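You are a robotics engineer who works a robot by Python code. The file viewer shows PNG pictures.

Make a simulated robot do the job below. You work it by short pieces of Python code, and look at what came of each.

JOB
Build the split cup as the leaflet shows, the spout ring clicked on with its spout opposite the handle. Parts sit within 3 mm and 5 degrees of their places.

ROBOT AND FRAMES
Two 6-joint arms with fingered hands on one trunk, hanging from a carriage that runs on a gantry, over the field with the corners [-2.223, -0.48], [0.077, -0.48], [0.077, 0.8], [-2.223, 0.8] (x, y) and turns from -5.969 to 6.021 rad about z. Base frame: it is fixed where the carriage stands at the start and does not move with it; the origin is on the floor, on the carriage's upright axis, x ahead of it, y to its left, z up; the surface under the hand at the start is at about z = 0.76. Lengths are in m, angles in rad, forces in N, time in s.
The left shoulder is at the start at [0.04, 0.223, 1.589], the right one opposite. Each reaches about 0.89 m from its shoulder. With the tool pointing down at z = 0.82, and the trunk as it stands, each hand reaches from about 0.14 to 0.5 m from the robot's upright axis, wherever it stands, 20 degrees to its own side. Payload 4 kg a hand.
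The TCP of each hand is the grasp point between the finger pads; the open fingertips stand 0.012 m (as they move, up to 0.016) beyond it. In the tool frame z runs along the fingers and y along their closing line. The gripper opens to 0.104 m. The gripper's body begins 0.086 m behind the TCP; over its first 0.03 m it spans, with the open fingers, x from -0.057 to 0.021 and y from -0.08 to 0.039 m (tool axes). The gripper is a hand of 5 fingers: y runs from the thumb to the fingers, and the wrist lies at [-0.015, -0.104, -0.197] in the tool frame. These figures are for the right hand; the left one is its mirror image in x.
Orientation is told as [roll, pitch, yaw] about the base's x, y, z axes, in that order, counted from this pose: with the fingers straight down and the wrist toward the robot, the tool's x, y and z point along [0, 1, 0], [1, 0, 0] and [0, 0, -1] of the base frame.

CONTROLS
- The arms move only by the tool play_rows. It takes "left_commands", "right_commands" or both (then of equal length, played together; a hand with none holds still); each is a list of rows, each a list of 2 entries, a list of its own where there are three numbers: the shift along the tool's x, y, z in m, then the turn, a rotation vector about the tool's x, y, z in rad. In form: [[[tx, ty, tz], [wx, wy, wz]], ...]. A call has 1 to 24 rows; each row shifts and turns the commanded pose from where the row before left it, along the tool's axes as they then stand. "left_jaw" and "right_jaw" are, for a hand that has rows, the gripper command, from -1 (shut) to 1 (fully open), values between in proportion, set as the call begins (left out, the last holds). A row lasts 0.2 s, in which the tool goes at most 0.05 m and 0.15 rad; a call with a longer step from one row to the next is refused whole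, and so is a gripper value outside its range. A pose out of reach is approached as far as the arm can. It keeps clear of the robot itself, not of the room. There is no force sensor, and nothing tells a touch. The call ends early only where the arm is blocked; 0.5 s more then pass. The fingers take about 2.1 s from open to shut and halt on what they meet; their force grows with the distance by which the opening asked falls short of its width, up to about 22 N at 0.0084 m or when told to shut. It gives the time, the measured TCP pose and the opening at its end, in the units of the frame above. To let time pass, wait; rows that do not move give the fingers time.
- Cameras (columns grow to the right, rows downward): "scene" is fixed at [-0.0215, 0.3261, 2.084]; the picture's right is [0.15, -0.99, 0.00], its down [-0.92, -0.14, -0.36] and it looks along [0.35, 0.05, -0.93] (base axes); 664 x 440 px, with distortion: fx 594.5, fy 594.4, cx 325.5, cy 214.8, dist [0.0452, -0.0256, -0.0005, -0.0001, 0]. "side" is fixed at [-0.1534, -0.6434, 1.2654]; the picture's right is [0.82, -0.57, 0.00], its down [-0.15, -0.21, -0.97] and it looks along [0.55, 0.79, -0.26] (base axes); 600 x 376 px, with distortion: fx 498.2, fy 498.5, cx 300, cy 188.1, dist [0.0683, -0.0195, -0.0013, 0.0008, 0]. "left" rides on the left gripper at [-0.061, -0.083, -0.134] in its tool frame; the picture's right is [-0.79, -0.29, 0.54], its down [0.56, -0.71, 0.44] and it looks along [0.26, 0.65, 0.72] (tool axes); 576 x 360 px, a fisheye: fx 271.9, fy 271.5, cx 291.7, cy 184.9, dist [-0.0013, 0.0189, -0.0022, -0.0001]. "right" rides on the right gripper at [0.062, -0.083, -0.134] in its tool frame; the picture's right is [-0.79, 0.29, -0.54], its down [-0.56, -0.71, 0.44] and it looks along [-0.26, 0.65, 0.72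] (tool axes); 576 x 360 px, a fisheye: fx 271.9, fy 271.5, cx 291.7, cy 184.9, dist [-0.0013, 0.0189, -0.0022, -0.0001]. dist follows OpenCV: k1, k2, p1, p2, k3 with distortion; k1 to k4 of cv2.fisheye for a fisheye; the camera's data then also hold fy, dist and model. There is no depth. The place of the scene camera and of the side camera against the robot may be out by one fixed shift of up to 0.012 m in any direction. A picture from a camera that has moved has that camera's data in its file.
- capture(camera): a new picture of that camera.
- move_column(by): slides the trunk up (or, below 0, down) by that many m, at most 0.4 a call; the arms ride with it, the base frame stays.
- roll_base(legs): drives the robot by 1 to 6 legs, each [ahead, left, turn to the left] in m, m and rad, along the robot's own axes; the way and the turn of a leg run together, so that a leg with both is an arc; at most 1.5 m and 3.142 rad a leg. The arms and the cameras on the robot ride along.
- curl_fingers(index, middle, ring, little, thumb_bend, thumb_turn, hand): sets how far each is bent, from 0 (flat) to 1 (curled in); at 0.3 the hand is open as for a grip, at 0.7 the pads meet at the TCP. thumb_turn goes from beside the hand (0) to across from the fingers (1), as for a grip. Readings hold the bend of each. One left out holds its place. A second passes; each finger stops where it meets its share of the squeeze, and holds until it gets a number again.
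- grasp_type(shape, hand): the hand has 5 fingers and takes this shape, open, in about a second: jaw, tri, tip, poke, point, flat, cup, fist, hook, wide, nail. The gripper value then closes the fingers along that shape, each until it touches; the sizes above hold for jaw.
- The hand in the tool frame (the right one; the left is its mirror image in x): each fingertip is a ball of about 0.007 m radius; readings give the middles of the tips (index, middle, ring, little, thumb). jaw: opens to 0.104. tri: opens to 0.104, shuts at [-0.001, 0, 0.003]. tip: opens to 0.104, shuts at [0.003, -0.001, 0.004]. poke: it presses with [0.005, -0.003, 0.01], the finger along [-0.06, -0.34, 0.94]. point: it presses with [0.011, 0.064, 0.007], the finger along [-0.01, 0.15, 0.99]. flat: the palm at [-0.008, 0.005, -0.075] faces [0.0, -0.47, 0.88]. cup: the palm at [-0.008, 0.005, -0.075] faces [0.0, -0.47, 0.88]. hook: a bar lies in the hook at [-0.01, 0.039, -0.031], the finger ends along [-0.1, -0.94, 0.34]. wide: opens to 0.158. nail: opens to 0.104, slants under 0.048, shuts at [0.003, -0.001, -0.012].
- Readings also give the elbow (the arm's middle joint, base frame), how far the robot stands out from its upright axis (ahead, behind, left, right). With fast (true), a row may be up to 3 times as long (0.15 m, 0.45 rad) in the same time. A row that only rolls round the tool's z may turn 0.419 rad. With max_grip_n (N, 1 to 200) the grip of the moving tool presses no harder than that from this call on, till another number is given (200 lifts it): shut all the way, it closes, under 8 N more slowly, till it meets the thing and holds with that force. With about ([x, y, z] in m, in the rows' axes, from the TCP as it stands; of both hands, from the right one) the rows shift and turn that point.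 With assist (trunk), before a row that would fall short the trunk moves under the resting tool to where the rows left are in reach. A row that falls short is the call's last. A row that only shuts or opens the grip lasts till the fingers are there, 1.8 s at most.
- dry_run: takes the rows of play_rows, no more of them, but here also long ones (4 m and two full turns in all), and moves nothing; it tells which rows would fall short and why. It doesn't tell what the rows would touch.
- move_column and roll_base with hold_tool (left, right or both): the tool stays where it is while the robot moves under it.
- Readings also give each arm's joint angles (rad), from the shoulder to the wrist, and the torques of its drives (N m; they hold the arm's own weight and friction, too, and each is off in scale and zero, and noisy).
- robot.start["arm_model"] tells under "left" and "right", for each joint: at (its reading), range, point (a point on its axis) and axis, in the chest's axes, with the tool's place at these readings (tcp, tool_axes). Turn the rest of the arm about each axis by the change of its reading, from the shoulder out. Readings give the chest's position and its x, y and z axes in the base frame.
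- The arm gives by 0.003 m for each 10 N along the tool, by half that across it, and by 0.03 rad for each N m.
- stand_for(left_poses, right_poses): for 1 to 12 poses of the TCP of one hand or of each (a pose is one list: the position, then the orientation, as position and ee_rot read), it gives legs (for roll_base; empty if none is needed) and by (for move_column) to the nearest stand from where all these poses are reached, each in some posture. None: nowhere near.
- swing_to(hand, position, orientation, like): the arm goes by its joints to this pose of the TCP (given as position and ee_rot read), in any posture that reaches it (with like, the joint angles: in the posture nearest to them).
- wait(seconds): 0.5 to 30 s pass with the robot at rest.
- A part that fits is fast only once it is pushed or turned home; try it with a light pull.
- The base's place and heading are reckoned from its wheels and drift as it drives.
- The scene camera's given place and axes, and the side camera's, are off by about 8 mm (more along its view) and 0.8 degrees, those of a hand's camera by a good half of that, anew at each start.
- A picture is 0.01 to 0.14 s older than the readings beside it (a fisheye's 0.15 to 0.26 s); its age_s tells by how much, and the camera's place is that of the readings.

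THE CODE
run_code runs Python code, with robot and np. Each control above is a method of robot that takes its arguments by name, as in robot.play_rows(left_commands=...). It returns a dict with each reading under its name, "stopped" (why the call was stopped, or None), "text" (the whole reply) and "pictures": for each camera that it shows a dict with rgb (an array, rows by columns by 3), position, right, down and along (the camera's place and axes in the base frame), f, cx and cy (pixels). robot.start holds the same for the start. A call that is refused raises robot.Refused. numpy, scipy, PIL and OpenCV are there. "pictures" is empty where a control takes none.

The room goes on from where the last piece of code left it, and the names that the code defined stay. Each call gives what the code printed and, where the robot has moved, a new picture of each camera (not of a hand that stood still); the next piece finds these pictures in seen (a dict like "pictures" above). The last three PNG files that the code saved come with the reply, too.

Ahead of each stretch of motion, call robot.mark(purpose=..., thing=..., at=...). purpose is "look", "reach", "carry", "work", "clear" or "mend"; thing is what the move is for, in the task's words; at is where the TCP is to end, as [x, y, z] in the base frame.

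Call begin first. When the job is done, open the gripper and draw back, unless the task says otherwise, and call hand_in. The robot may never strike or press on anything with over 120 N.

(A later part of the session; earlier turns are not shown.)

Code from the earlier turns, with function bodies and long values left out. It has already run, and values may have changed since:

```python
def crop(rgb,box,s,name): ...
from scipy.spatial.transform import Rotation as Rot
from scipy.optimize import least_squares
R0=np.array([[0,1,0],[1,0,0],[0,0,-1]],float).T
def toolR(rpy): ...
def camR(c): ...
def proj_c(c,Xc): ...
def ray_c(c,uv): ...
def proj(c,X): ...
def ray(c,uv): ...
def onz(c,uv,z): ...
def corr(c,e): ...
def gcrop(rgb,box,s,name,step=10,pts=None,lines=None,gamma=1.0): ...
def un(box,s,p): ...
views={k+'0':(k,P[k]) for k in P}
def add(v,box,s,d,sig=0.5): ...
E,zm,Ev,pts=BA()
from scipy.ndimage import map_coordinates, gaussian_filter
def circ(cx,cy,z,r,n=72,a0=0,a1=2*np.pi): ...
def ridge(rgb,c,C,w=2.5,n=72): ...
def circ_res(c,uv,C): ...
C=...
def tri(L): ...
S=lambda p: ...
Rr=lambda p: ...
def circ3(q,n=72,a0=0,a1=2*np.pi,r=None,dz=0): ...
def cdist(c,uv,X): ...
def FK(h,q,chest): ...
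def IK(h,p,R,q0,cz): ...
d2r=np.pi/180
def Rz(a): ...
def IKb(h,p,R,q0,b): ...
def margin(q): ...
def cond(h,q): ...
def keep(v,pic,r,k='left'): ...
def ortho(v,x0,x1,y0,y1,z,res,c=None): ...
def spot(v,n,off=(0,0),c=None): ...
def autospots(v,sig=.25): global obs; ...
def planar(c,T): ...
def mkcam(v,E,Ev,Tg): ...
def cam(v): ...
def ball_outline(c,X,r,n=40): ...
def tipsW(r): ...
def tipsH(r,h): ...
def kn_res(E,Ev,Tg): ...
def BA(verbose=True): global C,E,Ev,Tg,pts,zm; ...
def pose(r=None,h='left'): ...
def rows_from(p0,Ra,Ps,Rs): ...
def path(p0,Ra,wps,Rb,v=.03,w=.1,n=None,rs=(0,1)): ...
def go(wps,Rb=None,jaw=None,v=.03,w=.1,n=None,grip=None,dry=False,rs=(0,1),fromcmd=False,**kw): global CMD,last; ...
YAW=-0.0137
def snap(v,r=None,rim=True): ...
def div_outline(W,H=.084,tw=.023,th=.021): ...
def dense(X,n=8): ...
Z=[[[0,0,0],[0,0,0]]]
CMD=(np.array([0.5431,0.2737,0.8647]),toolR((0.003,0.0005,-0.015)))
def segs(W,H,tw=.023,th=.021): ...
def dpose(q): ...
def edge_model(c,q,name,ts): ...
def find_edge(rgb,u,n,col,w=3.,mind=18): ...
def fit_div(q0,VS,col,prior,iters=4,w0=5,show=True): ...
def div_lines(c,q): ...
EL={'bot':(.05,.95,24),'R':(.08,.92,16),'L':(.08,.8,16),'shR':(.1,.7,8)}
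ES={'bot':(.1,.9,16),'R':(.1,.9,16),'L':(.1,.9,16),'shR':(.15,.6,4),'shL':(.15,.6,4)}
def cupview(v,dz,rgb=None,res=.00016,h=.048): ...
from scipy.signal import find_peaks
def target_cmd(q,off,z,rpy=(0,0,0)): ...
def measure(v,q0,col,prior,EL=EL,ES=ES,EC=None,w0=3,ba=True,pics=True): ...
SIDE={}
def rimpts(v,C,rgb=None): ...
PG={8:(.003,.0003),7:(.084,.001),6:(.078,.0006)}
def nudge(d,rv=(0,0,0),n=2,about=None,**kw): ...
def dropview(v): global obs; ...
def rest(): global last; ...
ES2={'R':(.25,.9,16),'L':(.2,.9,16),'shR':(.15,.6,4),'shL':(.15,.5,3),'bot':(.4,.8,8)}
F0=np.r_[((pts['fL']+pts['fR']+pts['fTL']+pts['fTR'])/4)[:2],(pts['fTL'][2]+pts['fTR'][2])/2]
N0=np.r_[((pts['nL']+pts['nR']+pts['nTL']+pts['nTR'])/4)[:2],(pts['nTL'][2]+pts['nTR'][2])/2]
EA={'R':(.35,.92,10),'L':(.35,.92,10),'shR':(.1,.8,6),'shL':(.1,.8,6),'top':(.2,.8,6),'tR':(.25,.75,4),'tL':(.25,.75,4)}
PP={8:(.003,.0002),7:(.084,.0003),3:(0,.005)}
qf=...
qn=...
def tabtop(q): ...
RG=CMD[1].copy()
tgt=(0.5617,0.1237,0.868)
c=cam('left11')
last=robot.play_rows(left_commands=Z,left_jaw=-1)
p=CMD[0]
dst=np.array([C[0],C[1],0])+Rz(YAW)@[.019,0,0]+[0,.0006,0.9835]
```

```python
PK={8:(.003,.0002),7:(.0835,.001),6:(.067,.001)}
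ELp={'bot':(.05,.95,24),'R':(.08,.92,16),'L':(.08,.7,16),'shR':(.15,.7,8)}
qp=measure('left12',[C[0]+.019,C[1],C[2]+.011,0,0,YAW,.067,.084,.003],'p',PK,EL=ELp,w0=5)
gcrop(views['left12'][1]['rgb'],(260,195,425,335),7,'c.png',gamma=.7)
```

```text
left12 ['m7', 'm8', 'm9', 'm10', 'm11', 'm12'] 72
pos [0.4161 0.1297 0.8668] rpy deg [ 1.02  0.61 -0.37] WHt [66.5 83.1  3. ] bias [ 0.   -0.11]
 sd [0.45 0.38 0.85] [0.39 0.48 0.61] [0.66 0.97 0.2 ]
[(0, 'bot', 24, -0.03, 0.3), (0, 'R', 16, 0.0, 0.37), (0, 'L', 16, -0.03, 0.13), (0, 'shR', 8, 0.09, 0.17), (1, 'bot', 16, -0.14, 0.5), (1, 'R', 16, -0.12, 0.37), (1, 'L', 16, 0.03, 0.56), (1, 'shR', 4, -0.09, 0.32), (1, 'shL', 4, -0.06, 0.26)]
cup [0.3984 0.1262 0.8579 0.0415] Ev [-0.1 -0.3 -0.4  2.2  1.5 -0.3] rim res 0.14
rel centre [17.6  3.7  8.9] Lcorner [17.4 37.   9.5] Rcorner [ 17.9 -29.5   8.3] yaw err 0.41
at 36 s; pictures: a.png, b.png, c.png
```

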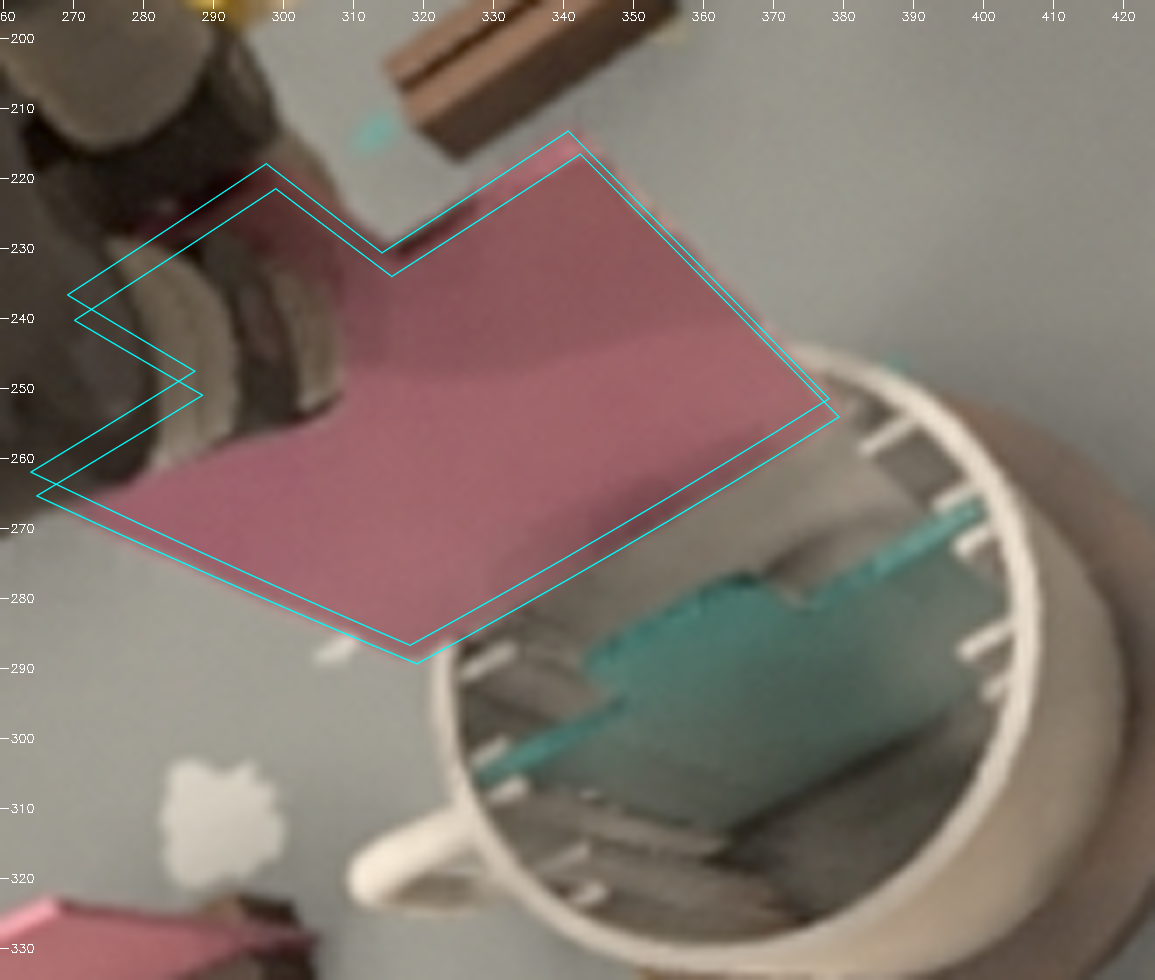

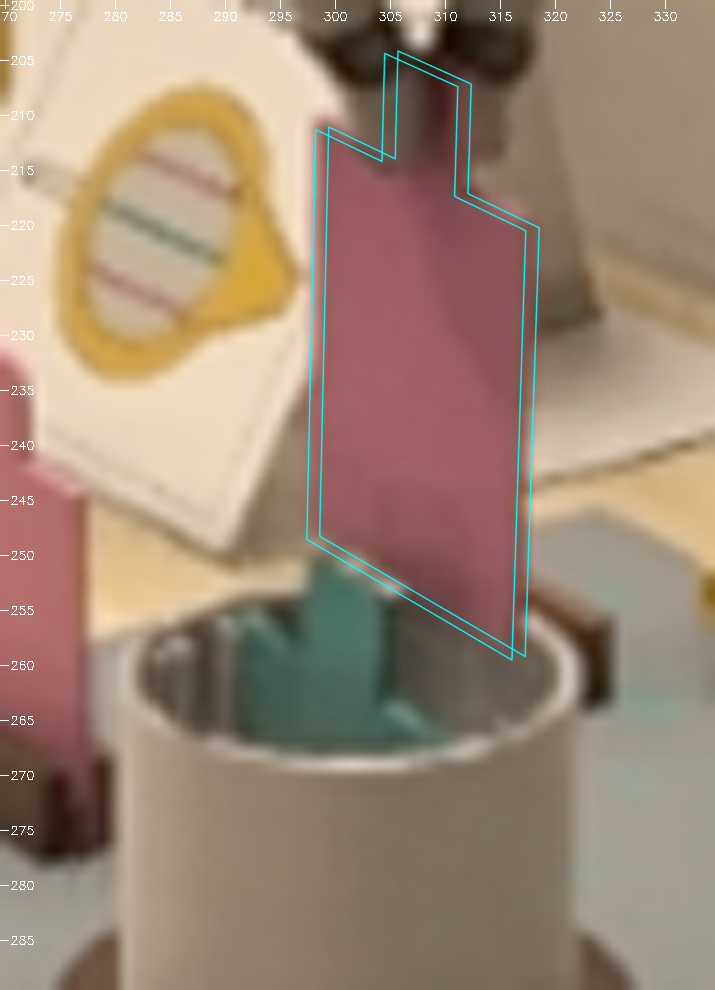

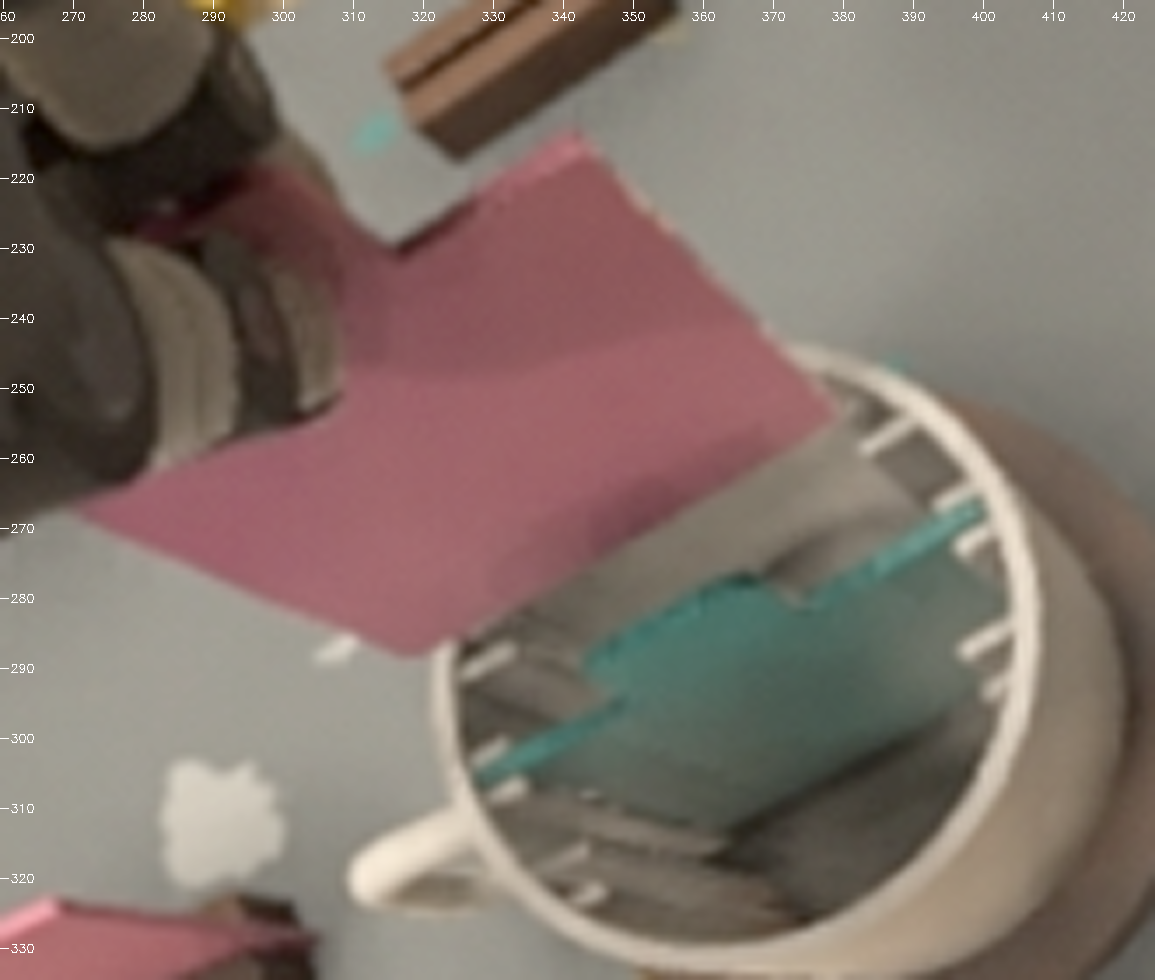

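```python
print(last['left_bend'])
pt,Rt=target_cmd(qp,(.019,0),C[2]+.002); print(pt-CMD[0],Rot.from_matrix(Rt@R0.T).as_euler('xyz'))
robot.mark(purpose='carry',thing='pink divider (far one)',at=pt.tolist())
go([pt],Rt,fromcmd=True,n=4); rest(); print(last['left_fingertips'],last['left_bend'])
qp=measure('left13',[C[0]+.019,C[1],C[2]+.002,0,0,YAW,.067,.084,.003],'p',PK,EL=ELp,w0=4)
```

```text
[0.69, 0.71, 1.0, 1.0, 0.69, 1.0]
[ 0.00023219 -0.00194206 -0.00686611] [-0.01673248 -0.08173276 -0.03384796]
t 37.2 stop None pos [0.4185, 0.1234, 0.9605] rot [-0.013, -0.086, -0.028] w 0.0 chest z 1.4889 err mm [ 1.  -1.2 -0.6]
rest [0.4186, 0.1235, 0.9606] [-0.013, -0.086, -0.028] 0.0
[[-0.0058, 0.0033, 0.0047], [0.0104, 0.0032, 0.0035], [0.0267, -0.0042, -0.066], [0.0432, -0.0069, -0.0706], [-0.0002, -0.0093, 0.0035]] [0.69, 0.71, 1.0, 1.0, 0.69, 1.0]
left13 ['m7', 'm8', 'm9', 'm10', 'm11', 'm12'] 66
pos [0.4188 0.1253 0.8624] rpy deg [-0.24 -0.26 -1.04] WHt [67. 83.  3.] bias [-0.01 -0.03]
 sd [0.48 0.37 0.86] [0.39 0.48 0.57] [0.6  1.01 0.2 ]
[(0, 'bot', 24, -0.02, 0.18), (0, 'R', 16, 0.06, 0.33), (0, 'L', 16, 0.01, 0.14), (0, 'shR', 8, 0.13, 0.16), (1, 'bot', 16, 0.12, 0.57), (1, 'R', 15, -0.17, 0.51), (1, 'L', 16, 0.08, 0.51), (1, 'shR', 4, -0.07, 0.21), (1, 'shL', 3, -0.62, 0.05)]
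cup [0.3984 0.1262 0.8579 0.0415] Ev [ 0.2 -0.1  0.2 -0.5  1.   0.8] rim res 0.11
rel centre [20.4 -0.6  4.5] Lcorner [20.6 32.9  4.3] Rcorner [ 20.3 -34.1   4.6] yaw err -0.25
at 38 s; pictures: scene, left, side, a.png, b.png, c.png
```

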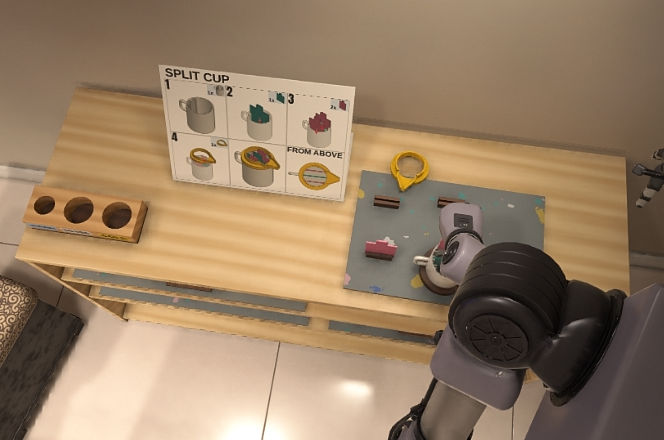

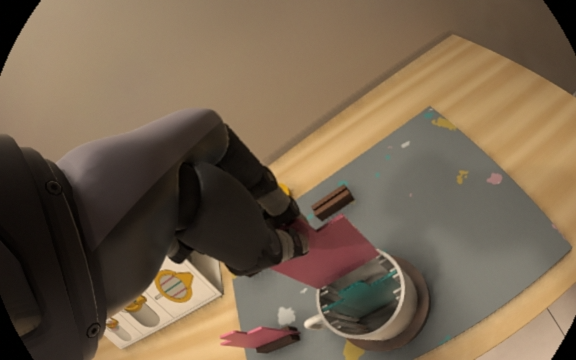

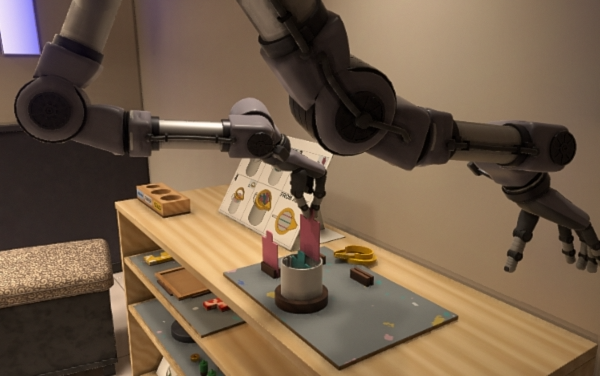

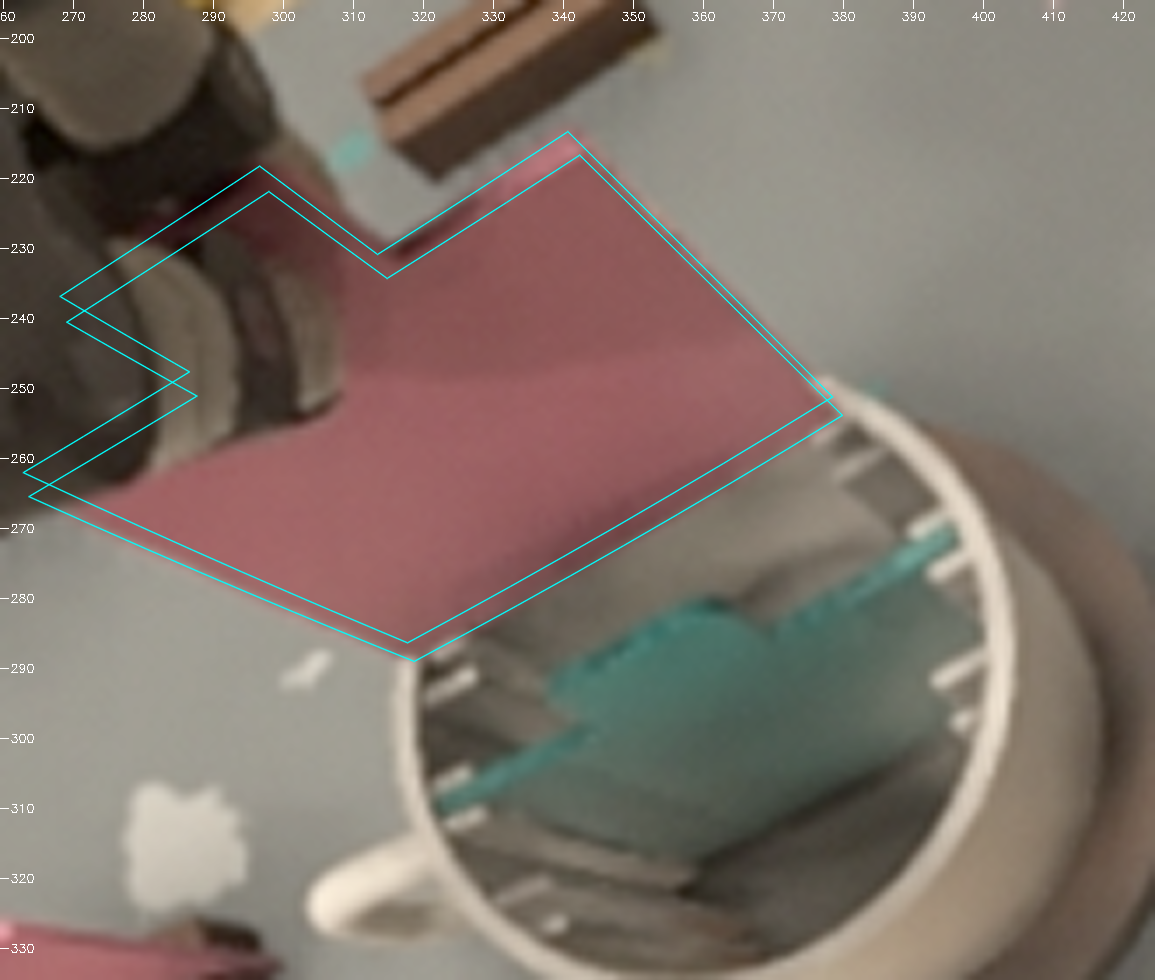

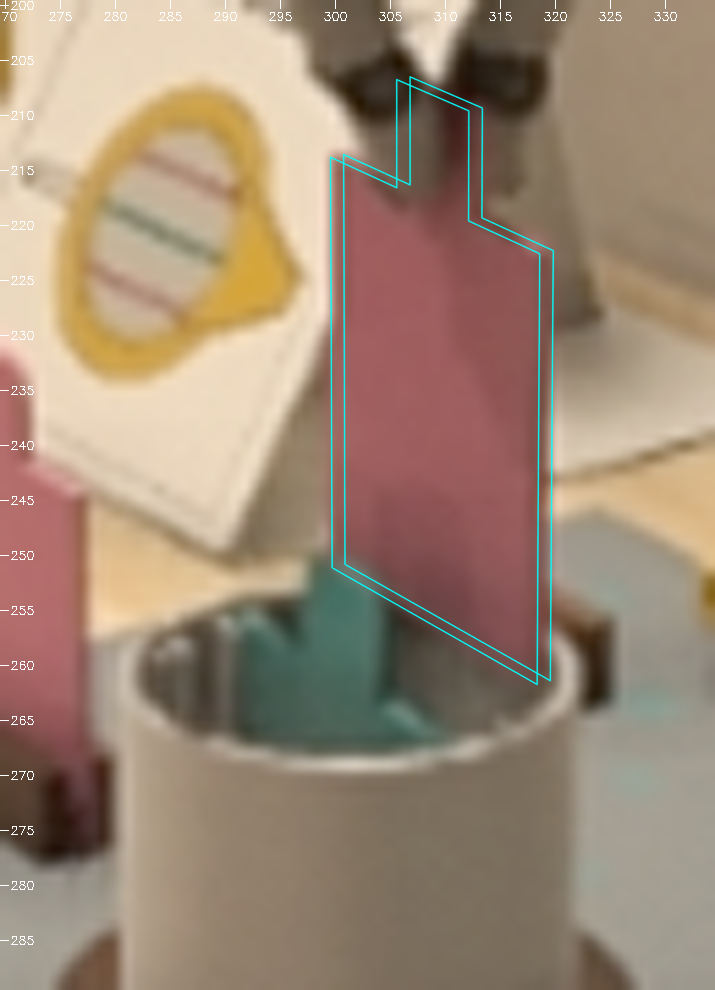

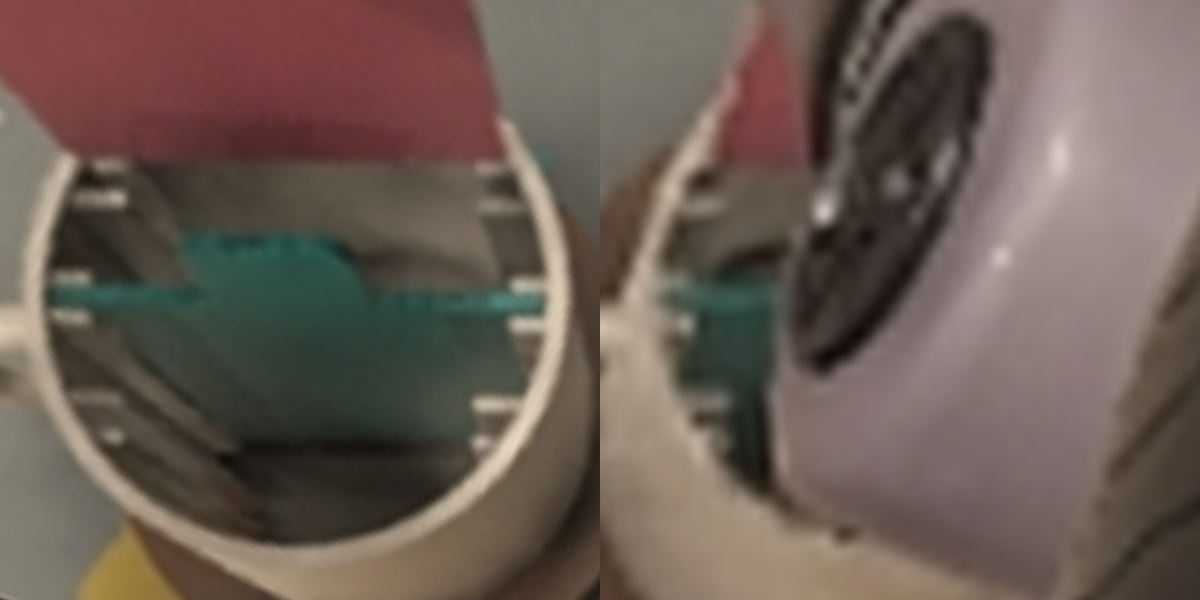

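```python
def find_edge(rgb,u,n,col,w=3.,mind=18):
    s=np.arange(-w-3.5,w+3.51,.1); v=np.stack([map_coordinates(rgb[...,k].astype(float),[u[1]+s*n[1],u[0]+s*n[0]],order=1) for k in range(3)],1)
    sm=v.sum(1)+20
    ch=((v[:,1]-v[:,0]) if col=='g' else (v[:,0]-v[:,1]))/sm
    ci=ch[:15].mean(); co=ch[-15:].mean()
    if ci<(.07 if col=='g' else .13) or ci-co<.05: return None
    k=np.where(ch>(ci+co)/2)[0][-1]
    for it in range(2):
        if k<27 or k>len(s)-29: return None
        a=v[k-27:k-18].mean(0); b=v[k+19:k+28].mean(0); d=b-a
        if np.linalg.norm(d)<25: return None
        f=(v[k-18:k+19]-a)@d/(d@d); cr=np.where((f[:-1]<.5)&(f[1:]>=.5))[0]
        if len(cr)!=1: return None
        j=cr[0]; x=s[k-18+j]+.1*(.5-f[j])/(f[j+1]-f[j]); k=k-18+j
    return u+n*x,float(np.clip(np.linalg.norm(d)/70,.4,1))
def avgcap(cn,n=4):
    L=[robot.capture(camera=cn)['pictures'][cn] for i in range(n)]; p=dict(L[-1]); p['rgb']=np.mean([l['rgb'] for l in L],0).round().astype(np.uint8); return p
def cupyaw(v,rgb=None):
    im,xs=cupview(v,-.003,rgb); g=im.astype(float).mean(2); A=[];B=[]
    for sy in(1,-1):
        for x0,ya,yb in((.016,.030,.034),(.00305,.035,.038),(-.00305,.035,.038),(-.016,.030,.034),(-.022,.029,.0315),(.022,.029,.0315)):
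            m=(xs*sy>ya)&(xs*sy<yb); pr=gaussian_filter(g[:,m].mean(1),1.5); k=abs(xs-x0)<.0022
            pk,pp=find_peaks(pr,prominence=22); pk=[i for i in pk if k[i]]
            if len(pk)==1: A.append([1,-sy*(ya+yb)/2]); B.append(xs[pk[0]]-x0)
    A=np.array(A);B=np.array(B); s=least_squares(lambda x:(A@x-B)*1000,[0,0],loss='soft_l1',f_scale=.15)
    print('ribs',len(B),'dx mm %.2f dyaw deg %.2f'%(s.x[0]*1000,s.x[1]/d2r),np.round(s.fun,2)); return YAW+s.x[1]
for v in('left1','left4','left9','left10','left12','left13'): cy=cupyaw(v)
sd=avgcap('side'); lf=avgcap('left')
for v,l,s_,q0 in(('left12',views['left12'][1],SIDE['left12'],[.4161,.1297,.8668,.017,.01,-.006,.067,.083,.003]),('left13',lf,sd,qp)):
    q,M=fit_div(q0,[(cam(v),l['rgb'],ELp),(cam('side0'),s_['rgb'],ES)],'p',PK,w0=3); print(np.round(Rz(cy).T@(q[:3]-C[:3])*1000,1))
qp=q
q,M=fit_div([.3983,.126,.8562,0,0,YAW,.078,.083,.003],[(cam('left7'),views['left7'][1]['rgb'],EL),(cam('side0'),SIDE['left7']['rgb'],ES)],'g',PG,w0=3); print('green check',np.round(Rz(YAW).T@(q[:3]-C[:3])*1000,1))
```

```text
ribs 11 dx mm 0.02 dyaw deg 0.10 [-0.03  1.89 -0.05 -0.19  0.05  0.08  0.1  -0.08 -0.08 -0.   -0.  ]
ribs 7 dx mm -0.12 dyaw deg -0.30 [ 0.22 -0.11 -0.04  0.19 -0.14  0.16 -0.2 ]
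ribs 7 dx mm -0.05 dyaw deg -1.02 [ 0.11  0.04 -0.23  0.02  0.09  0.02 -0.19]
ribs 7 dx mm -0.21 dyaw deg -1.06 [ 0.06 -0.05  0.    0.09  0.07 -0.16 -0.05]
ribs 9 dx mm -0.20 dyaw deg -1.08 [ 0.08  0.02 -0.   -0.08 -0.03  0.16 -0.07  0.07 -0.16]
ribs 11 dx mm -0.24 dyaw deg -0.97 [-0.01 -0.09  0.05 -0.01 -0.12  0.68  0.18 -0.05 -0.07 -0.14  0.13]
pos [0.4161 0.1296 0.8666] rpy deg [ 0.85  0.67 -0.27] WHt [66.6 83.1  3. ] bias [-0.   -0.13]
 sd [0.52 0.42 0.94] [0.44 0.52 0.72] [0.67 1.01 0.2 ]
[(0, 'bot', 24, 0.03, 0.28), (0, 'R', 16, 0.01, 0.4), (0, 'L', 16, -0.03, 0.13), (0, 'shR', 8, 0.05, 0.11), (1, 'bot', 16, -0.44, 0.72), (1, 'R', 16, -0.16, 0.84), (1, 'L', 16, 0.07, 0.9), (1, 'shR', 4, -0.24, 0.23), (1, 'shL', 3, -1.27, 1.93)]
[17.6  3.9  8.7]
pos [0.4183 0.125  0.8635] rpy deg [-0.32 -0.1  -0.75] WHt [66.7 82.2  3. ] bias [-0.   -0.09]
 sd [0.59 0.42 1.05] [0.47 0.66 0.73] [0.69 1.44 0.2 ]
[(0, 'bot', 22, 0.13, 0.3), (0, 'R', 16, 0.01, 0.36), (0, 'L', 16, 0.01, 0.12), (0, 'shR', 8, 0.08, 0.1), (1, 'bot', 16, -0.02, 0.36), (1, 'R', 15, -0.07, 0.61), (1, 'L', 15, 0.07, 0.6), (1, 'shR', 4, -0.41, 0.64), (1, 'shL', 3, -1.48, 0.66)]
[20.  -0.6  5.6]
pos [0.398  0.1255 0.8565] rpy deg [-0.83 -0.14 -1.01] WHt [78.3 82.8  2.9] bias [ 0.03 -0.13]
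 sd [0.48 0.39 0.9 ] [0.41 0.51 0.53] [0.65 1.2  0.3 ]
[(0, 'bot', 24, -0.17, 0.42), (0, 'R', 16, -0.01, 0.38), (0, 'L', 16, 0.03, 0.17), (0, 'shR', 8, 0.01, 0.1), (1, 'bot', 16, -0.16, 0.35), (1, 'R', 16, -0.03, 0.26), (1, 'L', 16, -0.05, 0.13), (1, 'shR', 4, 0.12, 0.33), (1, 'shL', 3, -0.62, 0.49)]
green check [-0.3 -0.7 -1.3]
at 38 s; pictures: none, as the robot has not moved
```

```python
def find_edge(rgb,u,n,col,w=3.,mind=18):
    s=np.arange(-w-2.5,w+2.51,.1); v=np.stack([map_coordinates(rgb[...,k].astype(float),[u[1]+s*n[1],u[0]+s*n[0]],order=1) for k in range(3)],1)
    sm=v.sum(1)+20
    ch=((v[:,1]-v[:,0]) if col=='g' else (v[:,0]-v[:,1]))/sm
    ci=ch[:15].mean(); co=ch[-15:].mean()
    if ci<(.07 if col=='g' else .13) or ci-co<.06: return None
    k=np.where(ch>(ci+co)/2)[0][-1]
    if k<20 or k>len(s)-22: return None
    Y=v@[.3,.59,.11]; yi=Y[k-20:k-13].mean(); yo=Y[k+14:k+21].mean()
    if abs(yi-yo)>mind*.7:
        f=(Y[k-15:k+16]-yi)/(yo-yi); cr=np.where((f[:-1]<.5)&(f[1:]>=.5))[0]
        if len(cr)==1:
            j=cr[0]; return u+n*(s[k-15+j]+.1*(.5-f[j])/(f[j+1]-f[j])),1.
    return u+n*(s[k]+.05),.4
YAW0=YAW; YAW=YAW0-1.03*d2r
robot.mark(purpose='carry',thing='pink divider (far one)',at=(CMD[0]+[-.0015,.0005,-.0055]).tolist())
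nudge((-1.5,.5,-5.5),(0,0,-.75),n=3); rest()
qp=measure('left14',[C[0]+.019,C[1],C[2]-.001,0,0,YAW,.067,.084,.003],'p',PK,EL=ELp,w0=3); cupyaw('left14')
```

```text
t 38.7 stop None pos [0.4161, 0.1244, 0.9548] rot [-0.011, -0.085, -0.043] w 0.0 chest z 1.4889 err mm [ 0.1 -0.7 -0.8]
rest [0.416, 0.1242, 0.9549] [-0.011, -0.085, -0.043] 0.0
left14 ['m7', 'm8', 'm9', 'm10', 'm11', 'm12'] 62
pos [0.4172 0.1265 0.8566] rpy deg [ 0.13 -0.31 -1.94] WHt [66.6 83.7  3. ] bias [-0.01 -0.05]
 sd [0.5  0.37 0.95] [0.4  0.44 0.63] [0.65 0.92 0.2 ]
[(0, 'bot', 24, -0.06, 0.32), (0, 'R', 16, 0.05, 0.32), (0, 'L', 16, -0.03, 0.11), (0, 'shR', 8, 0.08, 0.22), (1, 'bot', 13, 0.1, 0.74), (1, 'R', 16, -0.23, 0.7), (1, 'L', 16, -0.03, 0.81), (1, 'shR', 4, 0.1, 0.07), (1, 'shL', 3, -0.8, 0.21)]
cup [0.3983 0.1262 0.8578 0.0415] Ev [-0.4  0.3  0.3 -1.  -0.7  1.7] rim res 0.12
rel centre [18.8  0.9 -1.3] Lcorner [18.9 34.3 -1.2] Rcorner [ 18.8 -32.4  -1.3] yaw err -0.12
ribs 8 dx mm -0.18 dyaw deg 0.03 [ 0.13 -0.02 -0.04 -0.03 -0.   -0.15  0.15 -0.  ]
at 39 s; pictures: scene, left, side, a.png, b.png, c.png
```

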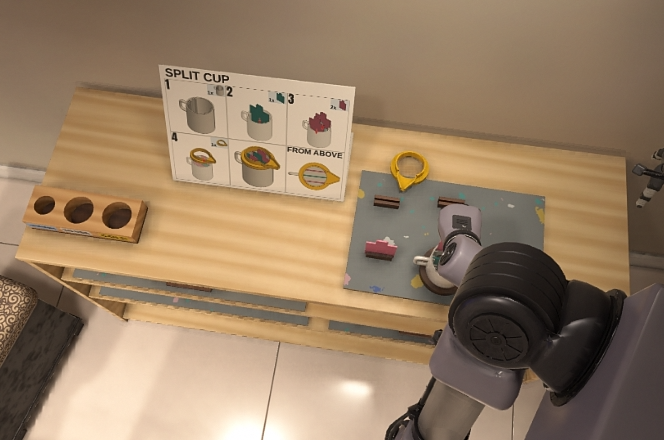

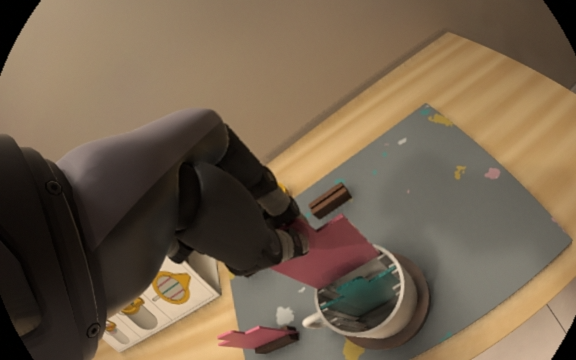

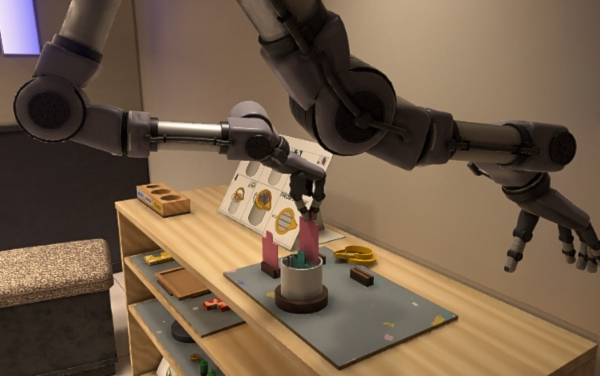

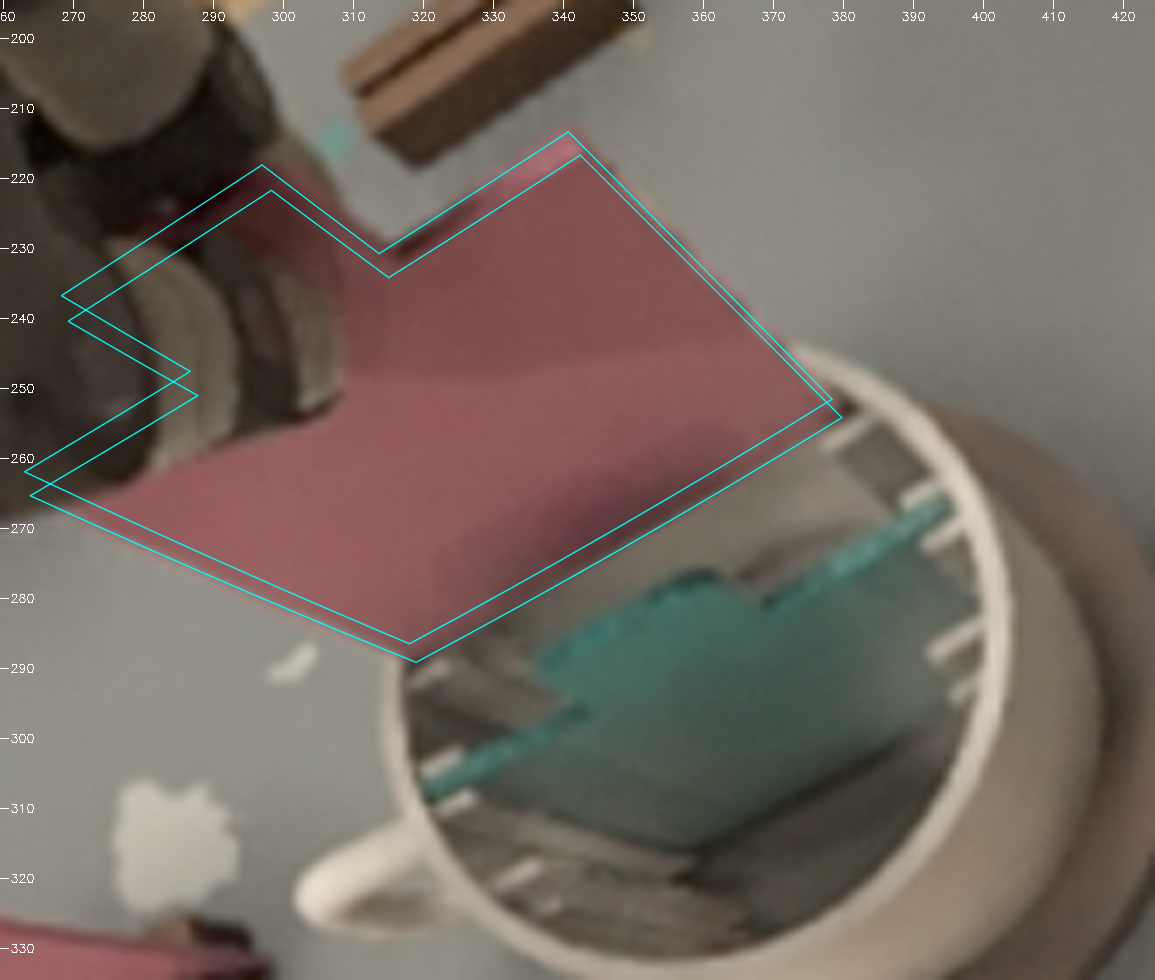

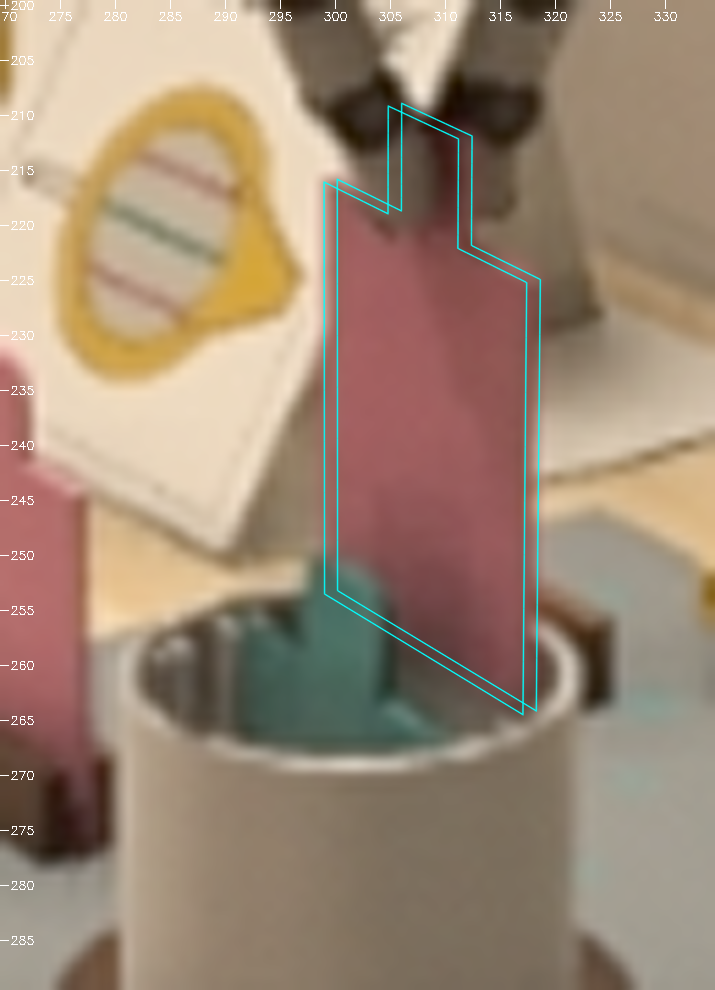

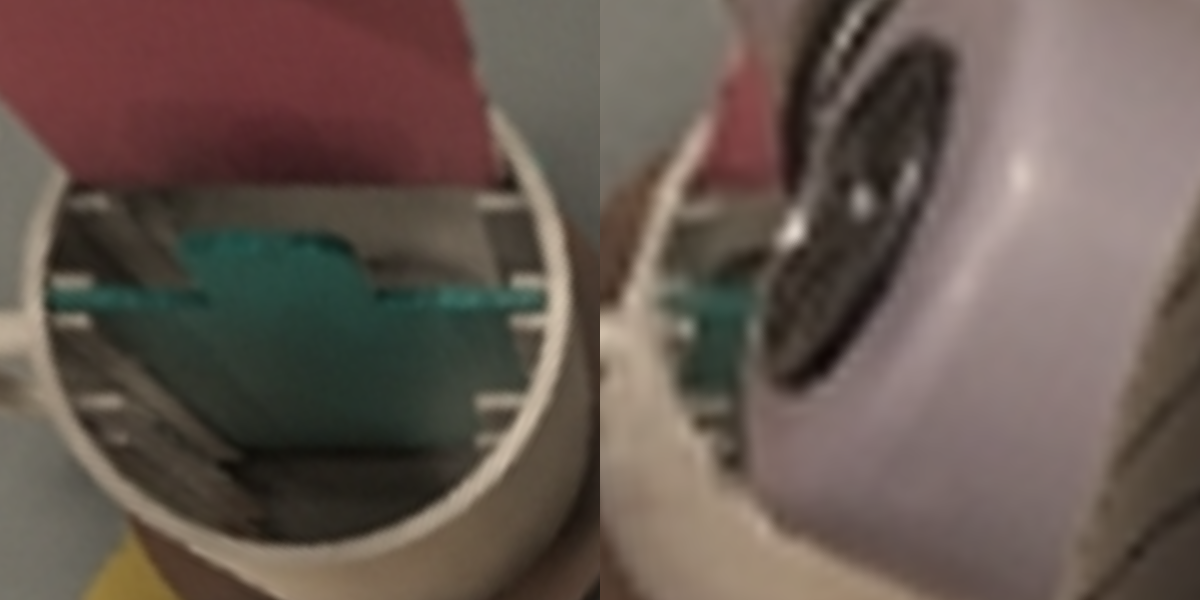

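```python
robot.mark(purpose='carry',thing='pink divider (far one)',at=(CMD[0]+[0,0,-.08]).tolist())
p=CMD[0]; tq0=last['left_joint torques']
go([p+[0,-.0008,-.001],p+[0,-.0008,-.008]],fromcmd=True,Rb=CMD[1],n=5); rest(); print(tq0,last['left_joint torques'])
ELp2={'bot':(.2,.8,20),'R':(.25,.92,16),'L':(.2,.7,16),'shR':(.15,.7,8)}
qp=measure('left15',[C[0]+.019,C[1],C[2]-.009,0,0,YAW,.067,.084,.003],'p',PK,EL=ELp2,ES=ES2,w0=3); cupyaw('left15')
```

```text
t 40.5 stop None pos [0.4161, 0.1238, 0.9477] rot [-0.011, -0.085, -0.043] w 0.0 chest z 1.4889 err mm [ 0.1 -0.5  0.1]
rest [0.4162, 0.1238, 0.9478] [-0.014, -0.084, -0.045] 0.0
[-0.63, -0.36, 0.09, 9.61, -1.07, 0.6, 0.02] [-0.9, -0.41, -0.08, 9.59, -1.04, 0.59, 0.02]
left15 ['m7', 'm8', 'm9', 'm10', 'm11', 'm12'] 64
pos [0.4179 0.1248 0.8481] rpy deg [ 0.45 -1.78 -0.95] WHt [65.4 86.3  2.9] bias [-0.05 -0.01]
 sd [0.91 0.64 1.82] [0.52 0.8  1.16] [1.14 2.29 0.25]
[(0, 'bot', 20, -0.04, 1.16), (0, 'R', 16, 0.08, 0.34), (0, 'L', 16, 0.02, 0.35), (0, 'shR', 8, 0.01, 0.14), (1, 'R', 16, -0.18, 0.58), (1, 'L', 16, -0.15, 0.8), (1, 'shR', 4, 0.16, 0.18), (1, 'shL', 1, -1.12, 0.0), (1, 'bot', 6, 0.83, 0.91)]
cup [0.3983 0.1262 0.8578 0.0415] Ev [ 0.3 -0.4  0.1  1.   2.4  0.9] rim res 0.16
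rel centre [19.6 -0.8 -9.8] Lcorner [19.1 31.9 -9.5] Rcorner [ 20.1 -33.5 -10. ] yaw err 0.87
ribs 9 dx mm -0.23 dyaw deg -0.03 [ 0.43 -0.04 -0.06 -0.05  0.56 -0.24  0.06 -0.08 -0.  ]
at 41 s; pictures: scene, left, side, a.png, b.png, c.png
```

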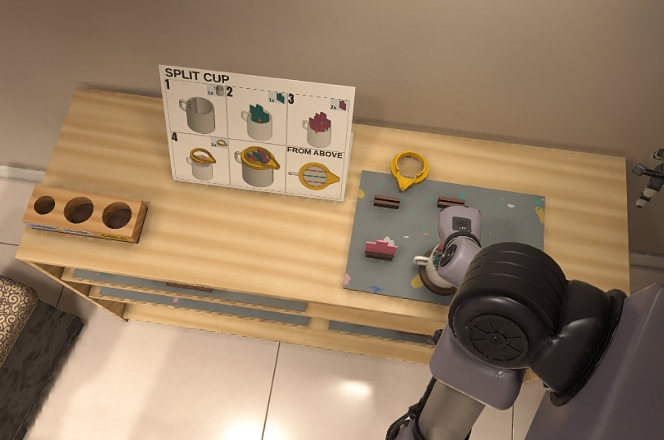

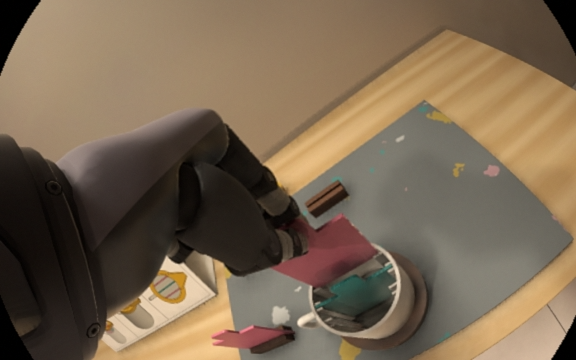

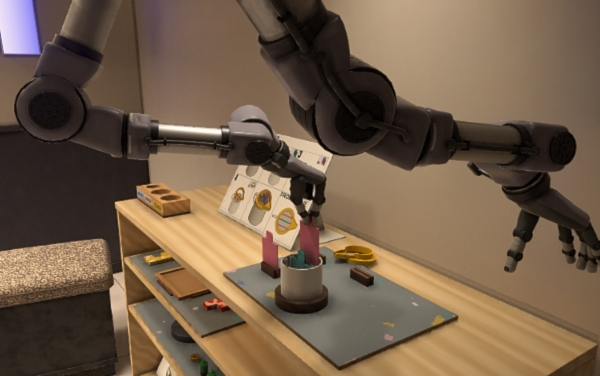

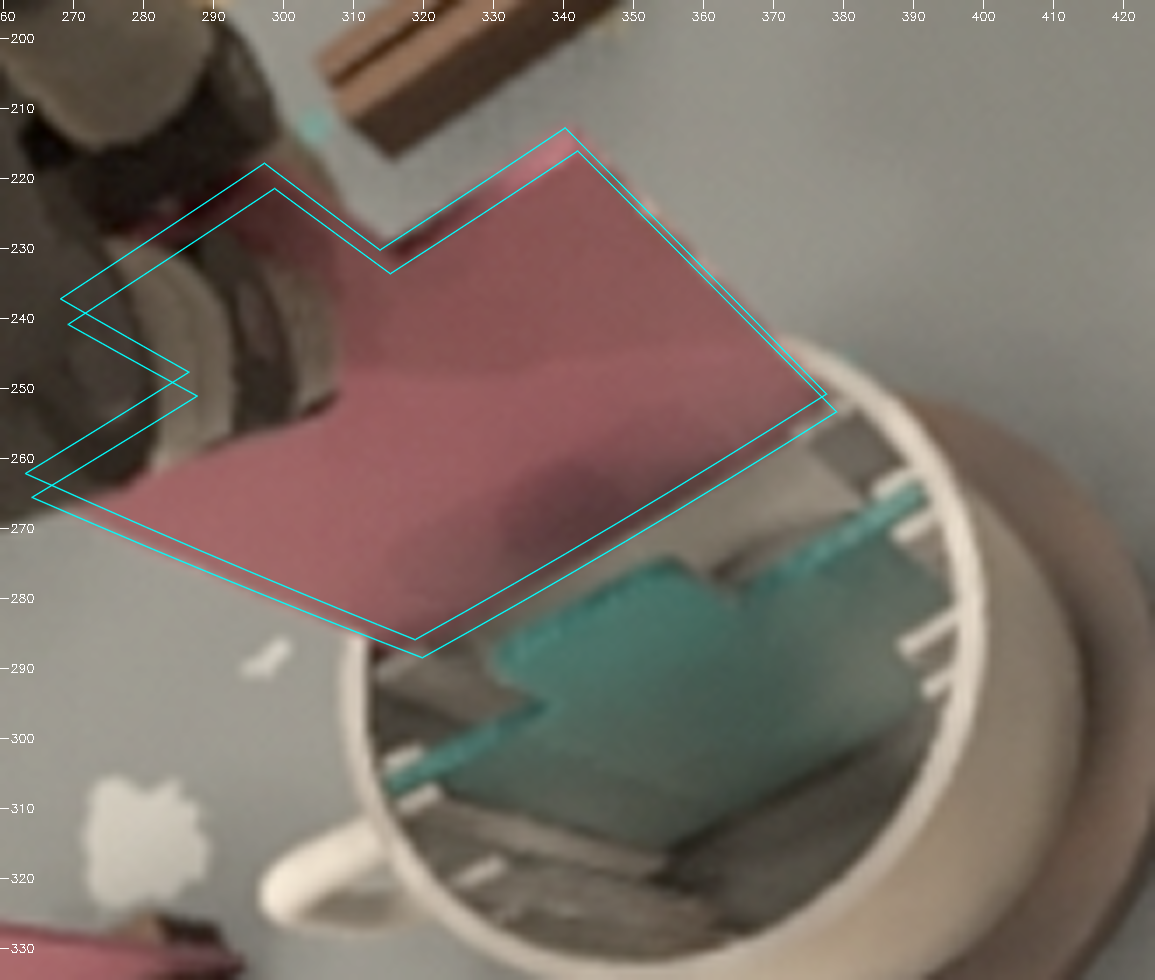

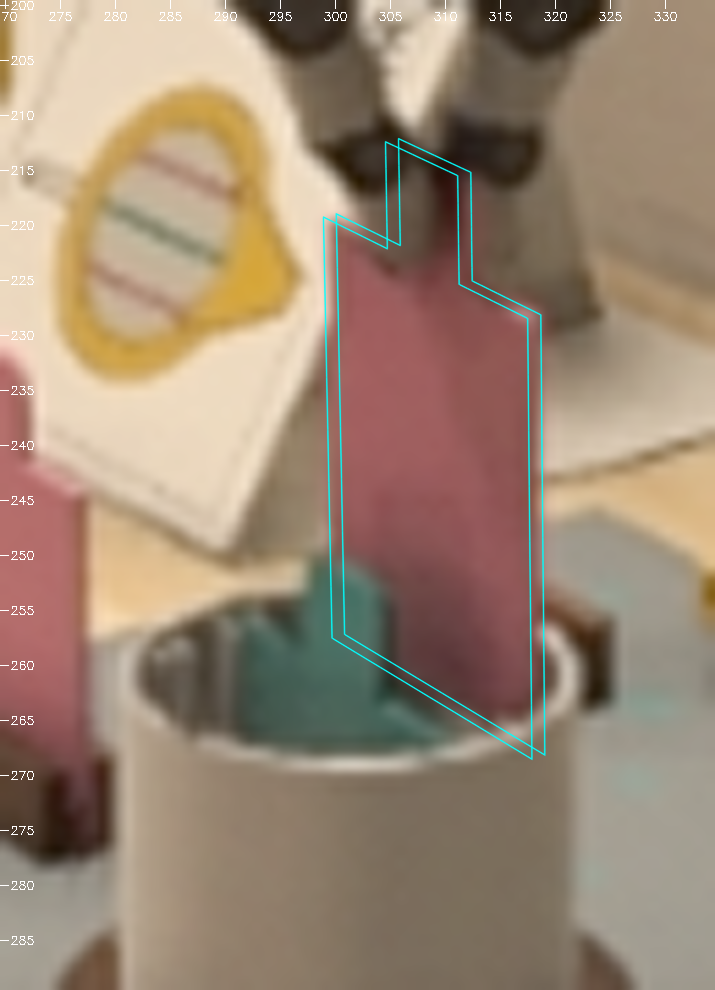

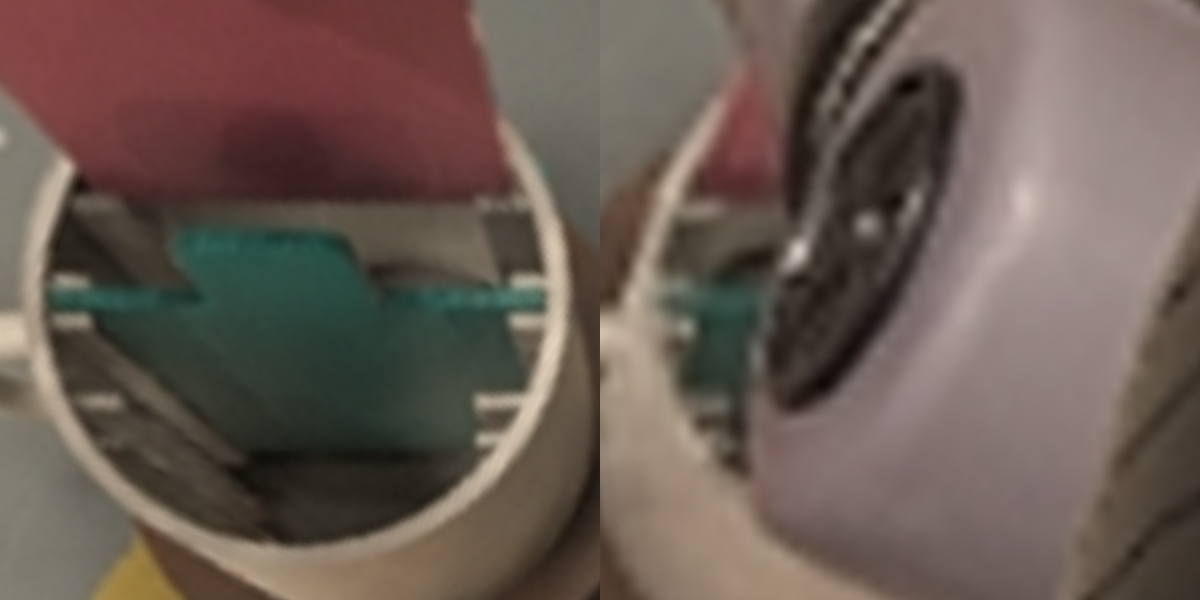

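```python
tq0=last['left_joint torques']
nudge((.4,0,-69.5),n=10); rest(); print(tq0,last['left_joint torques'])
snap('left16'); cupyaw('left16')
gcrop(views['left16'][1]['rgb'],(230,170,400,335),6,'a.png',gamma=.7)
gcrop(robot.capture(camera='side')['pictures']['side']['rgb'],(275,225,335,285),14,'b.png',gamma=.6,step=5)
```

```text
t 43.3 stop None pos [0.4177, 0.1242, 0.8787] rot [-0.012, -0.086, -0.045] w 0.0 chest z 1.4889 err mm [ 1.3 -0.1  0.6]
rest [0.4175, 0.1242, 0.8788] [-0.014, -0.086, -0.045] 0.0
[-0.9, -0.41, -0.08, 9.59, -1.04, 0.59, 0.02] [-1.19, -0.64, 0.12, 8.57, -0.86, 0.39, -0.01]
left16 ['m7', 'm8', 'm9', 'm10', 'm11', 'm12'] 55
Traceback (most recent call last):
  File "code45", line 4, in <module>
    snap('left16'); cupyaw('left16')
                    ~~~~~~^^^^^^^^^^
  File "code42", line 26, in cupyaw
    A=np.array(A);B=np.array(B); s=least_squares(lambda x:(A@x-B)*1000,[0,0],loss='soft_l1',f_scale=.15)
                                   ~~~~~~~~~~~~~^^^^^^^^^^^^^^^^^^^^^^^^^^^^^^^^^^^^^^^^^^^^^^^^^^^^^^^^
  File "code42", line 26, in <lambda>
    A=np.array(A);B=np.array(B); s=least_squares(lambda x:(A@x-B)*1000,[0,0],loss='soft_l1',f_scale=.15)
                                                           ~^~
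ValueError: matmul: Input operand 1 has a mismatch in its core dimension 0, with gufunc signature (n?,k),(k,m?)->(n?,m?) (size 2 is different from 0)
at 44 s; pictures: scene, left, side
```

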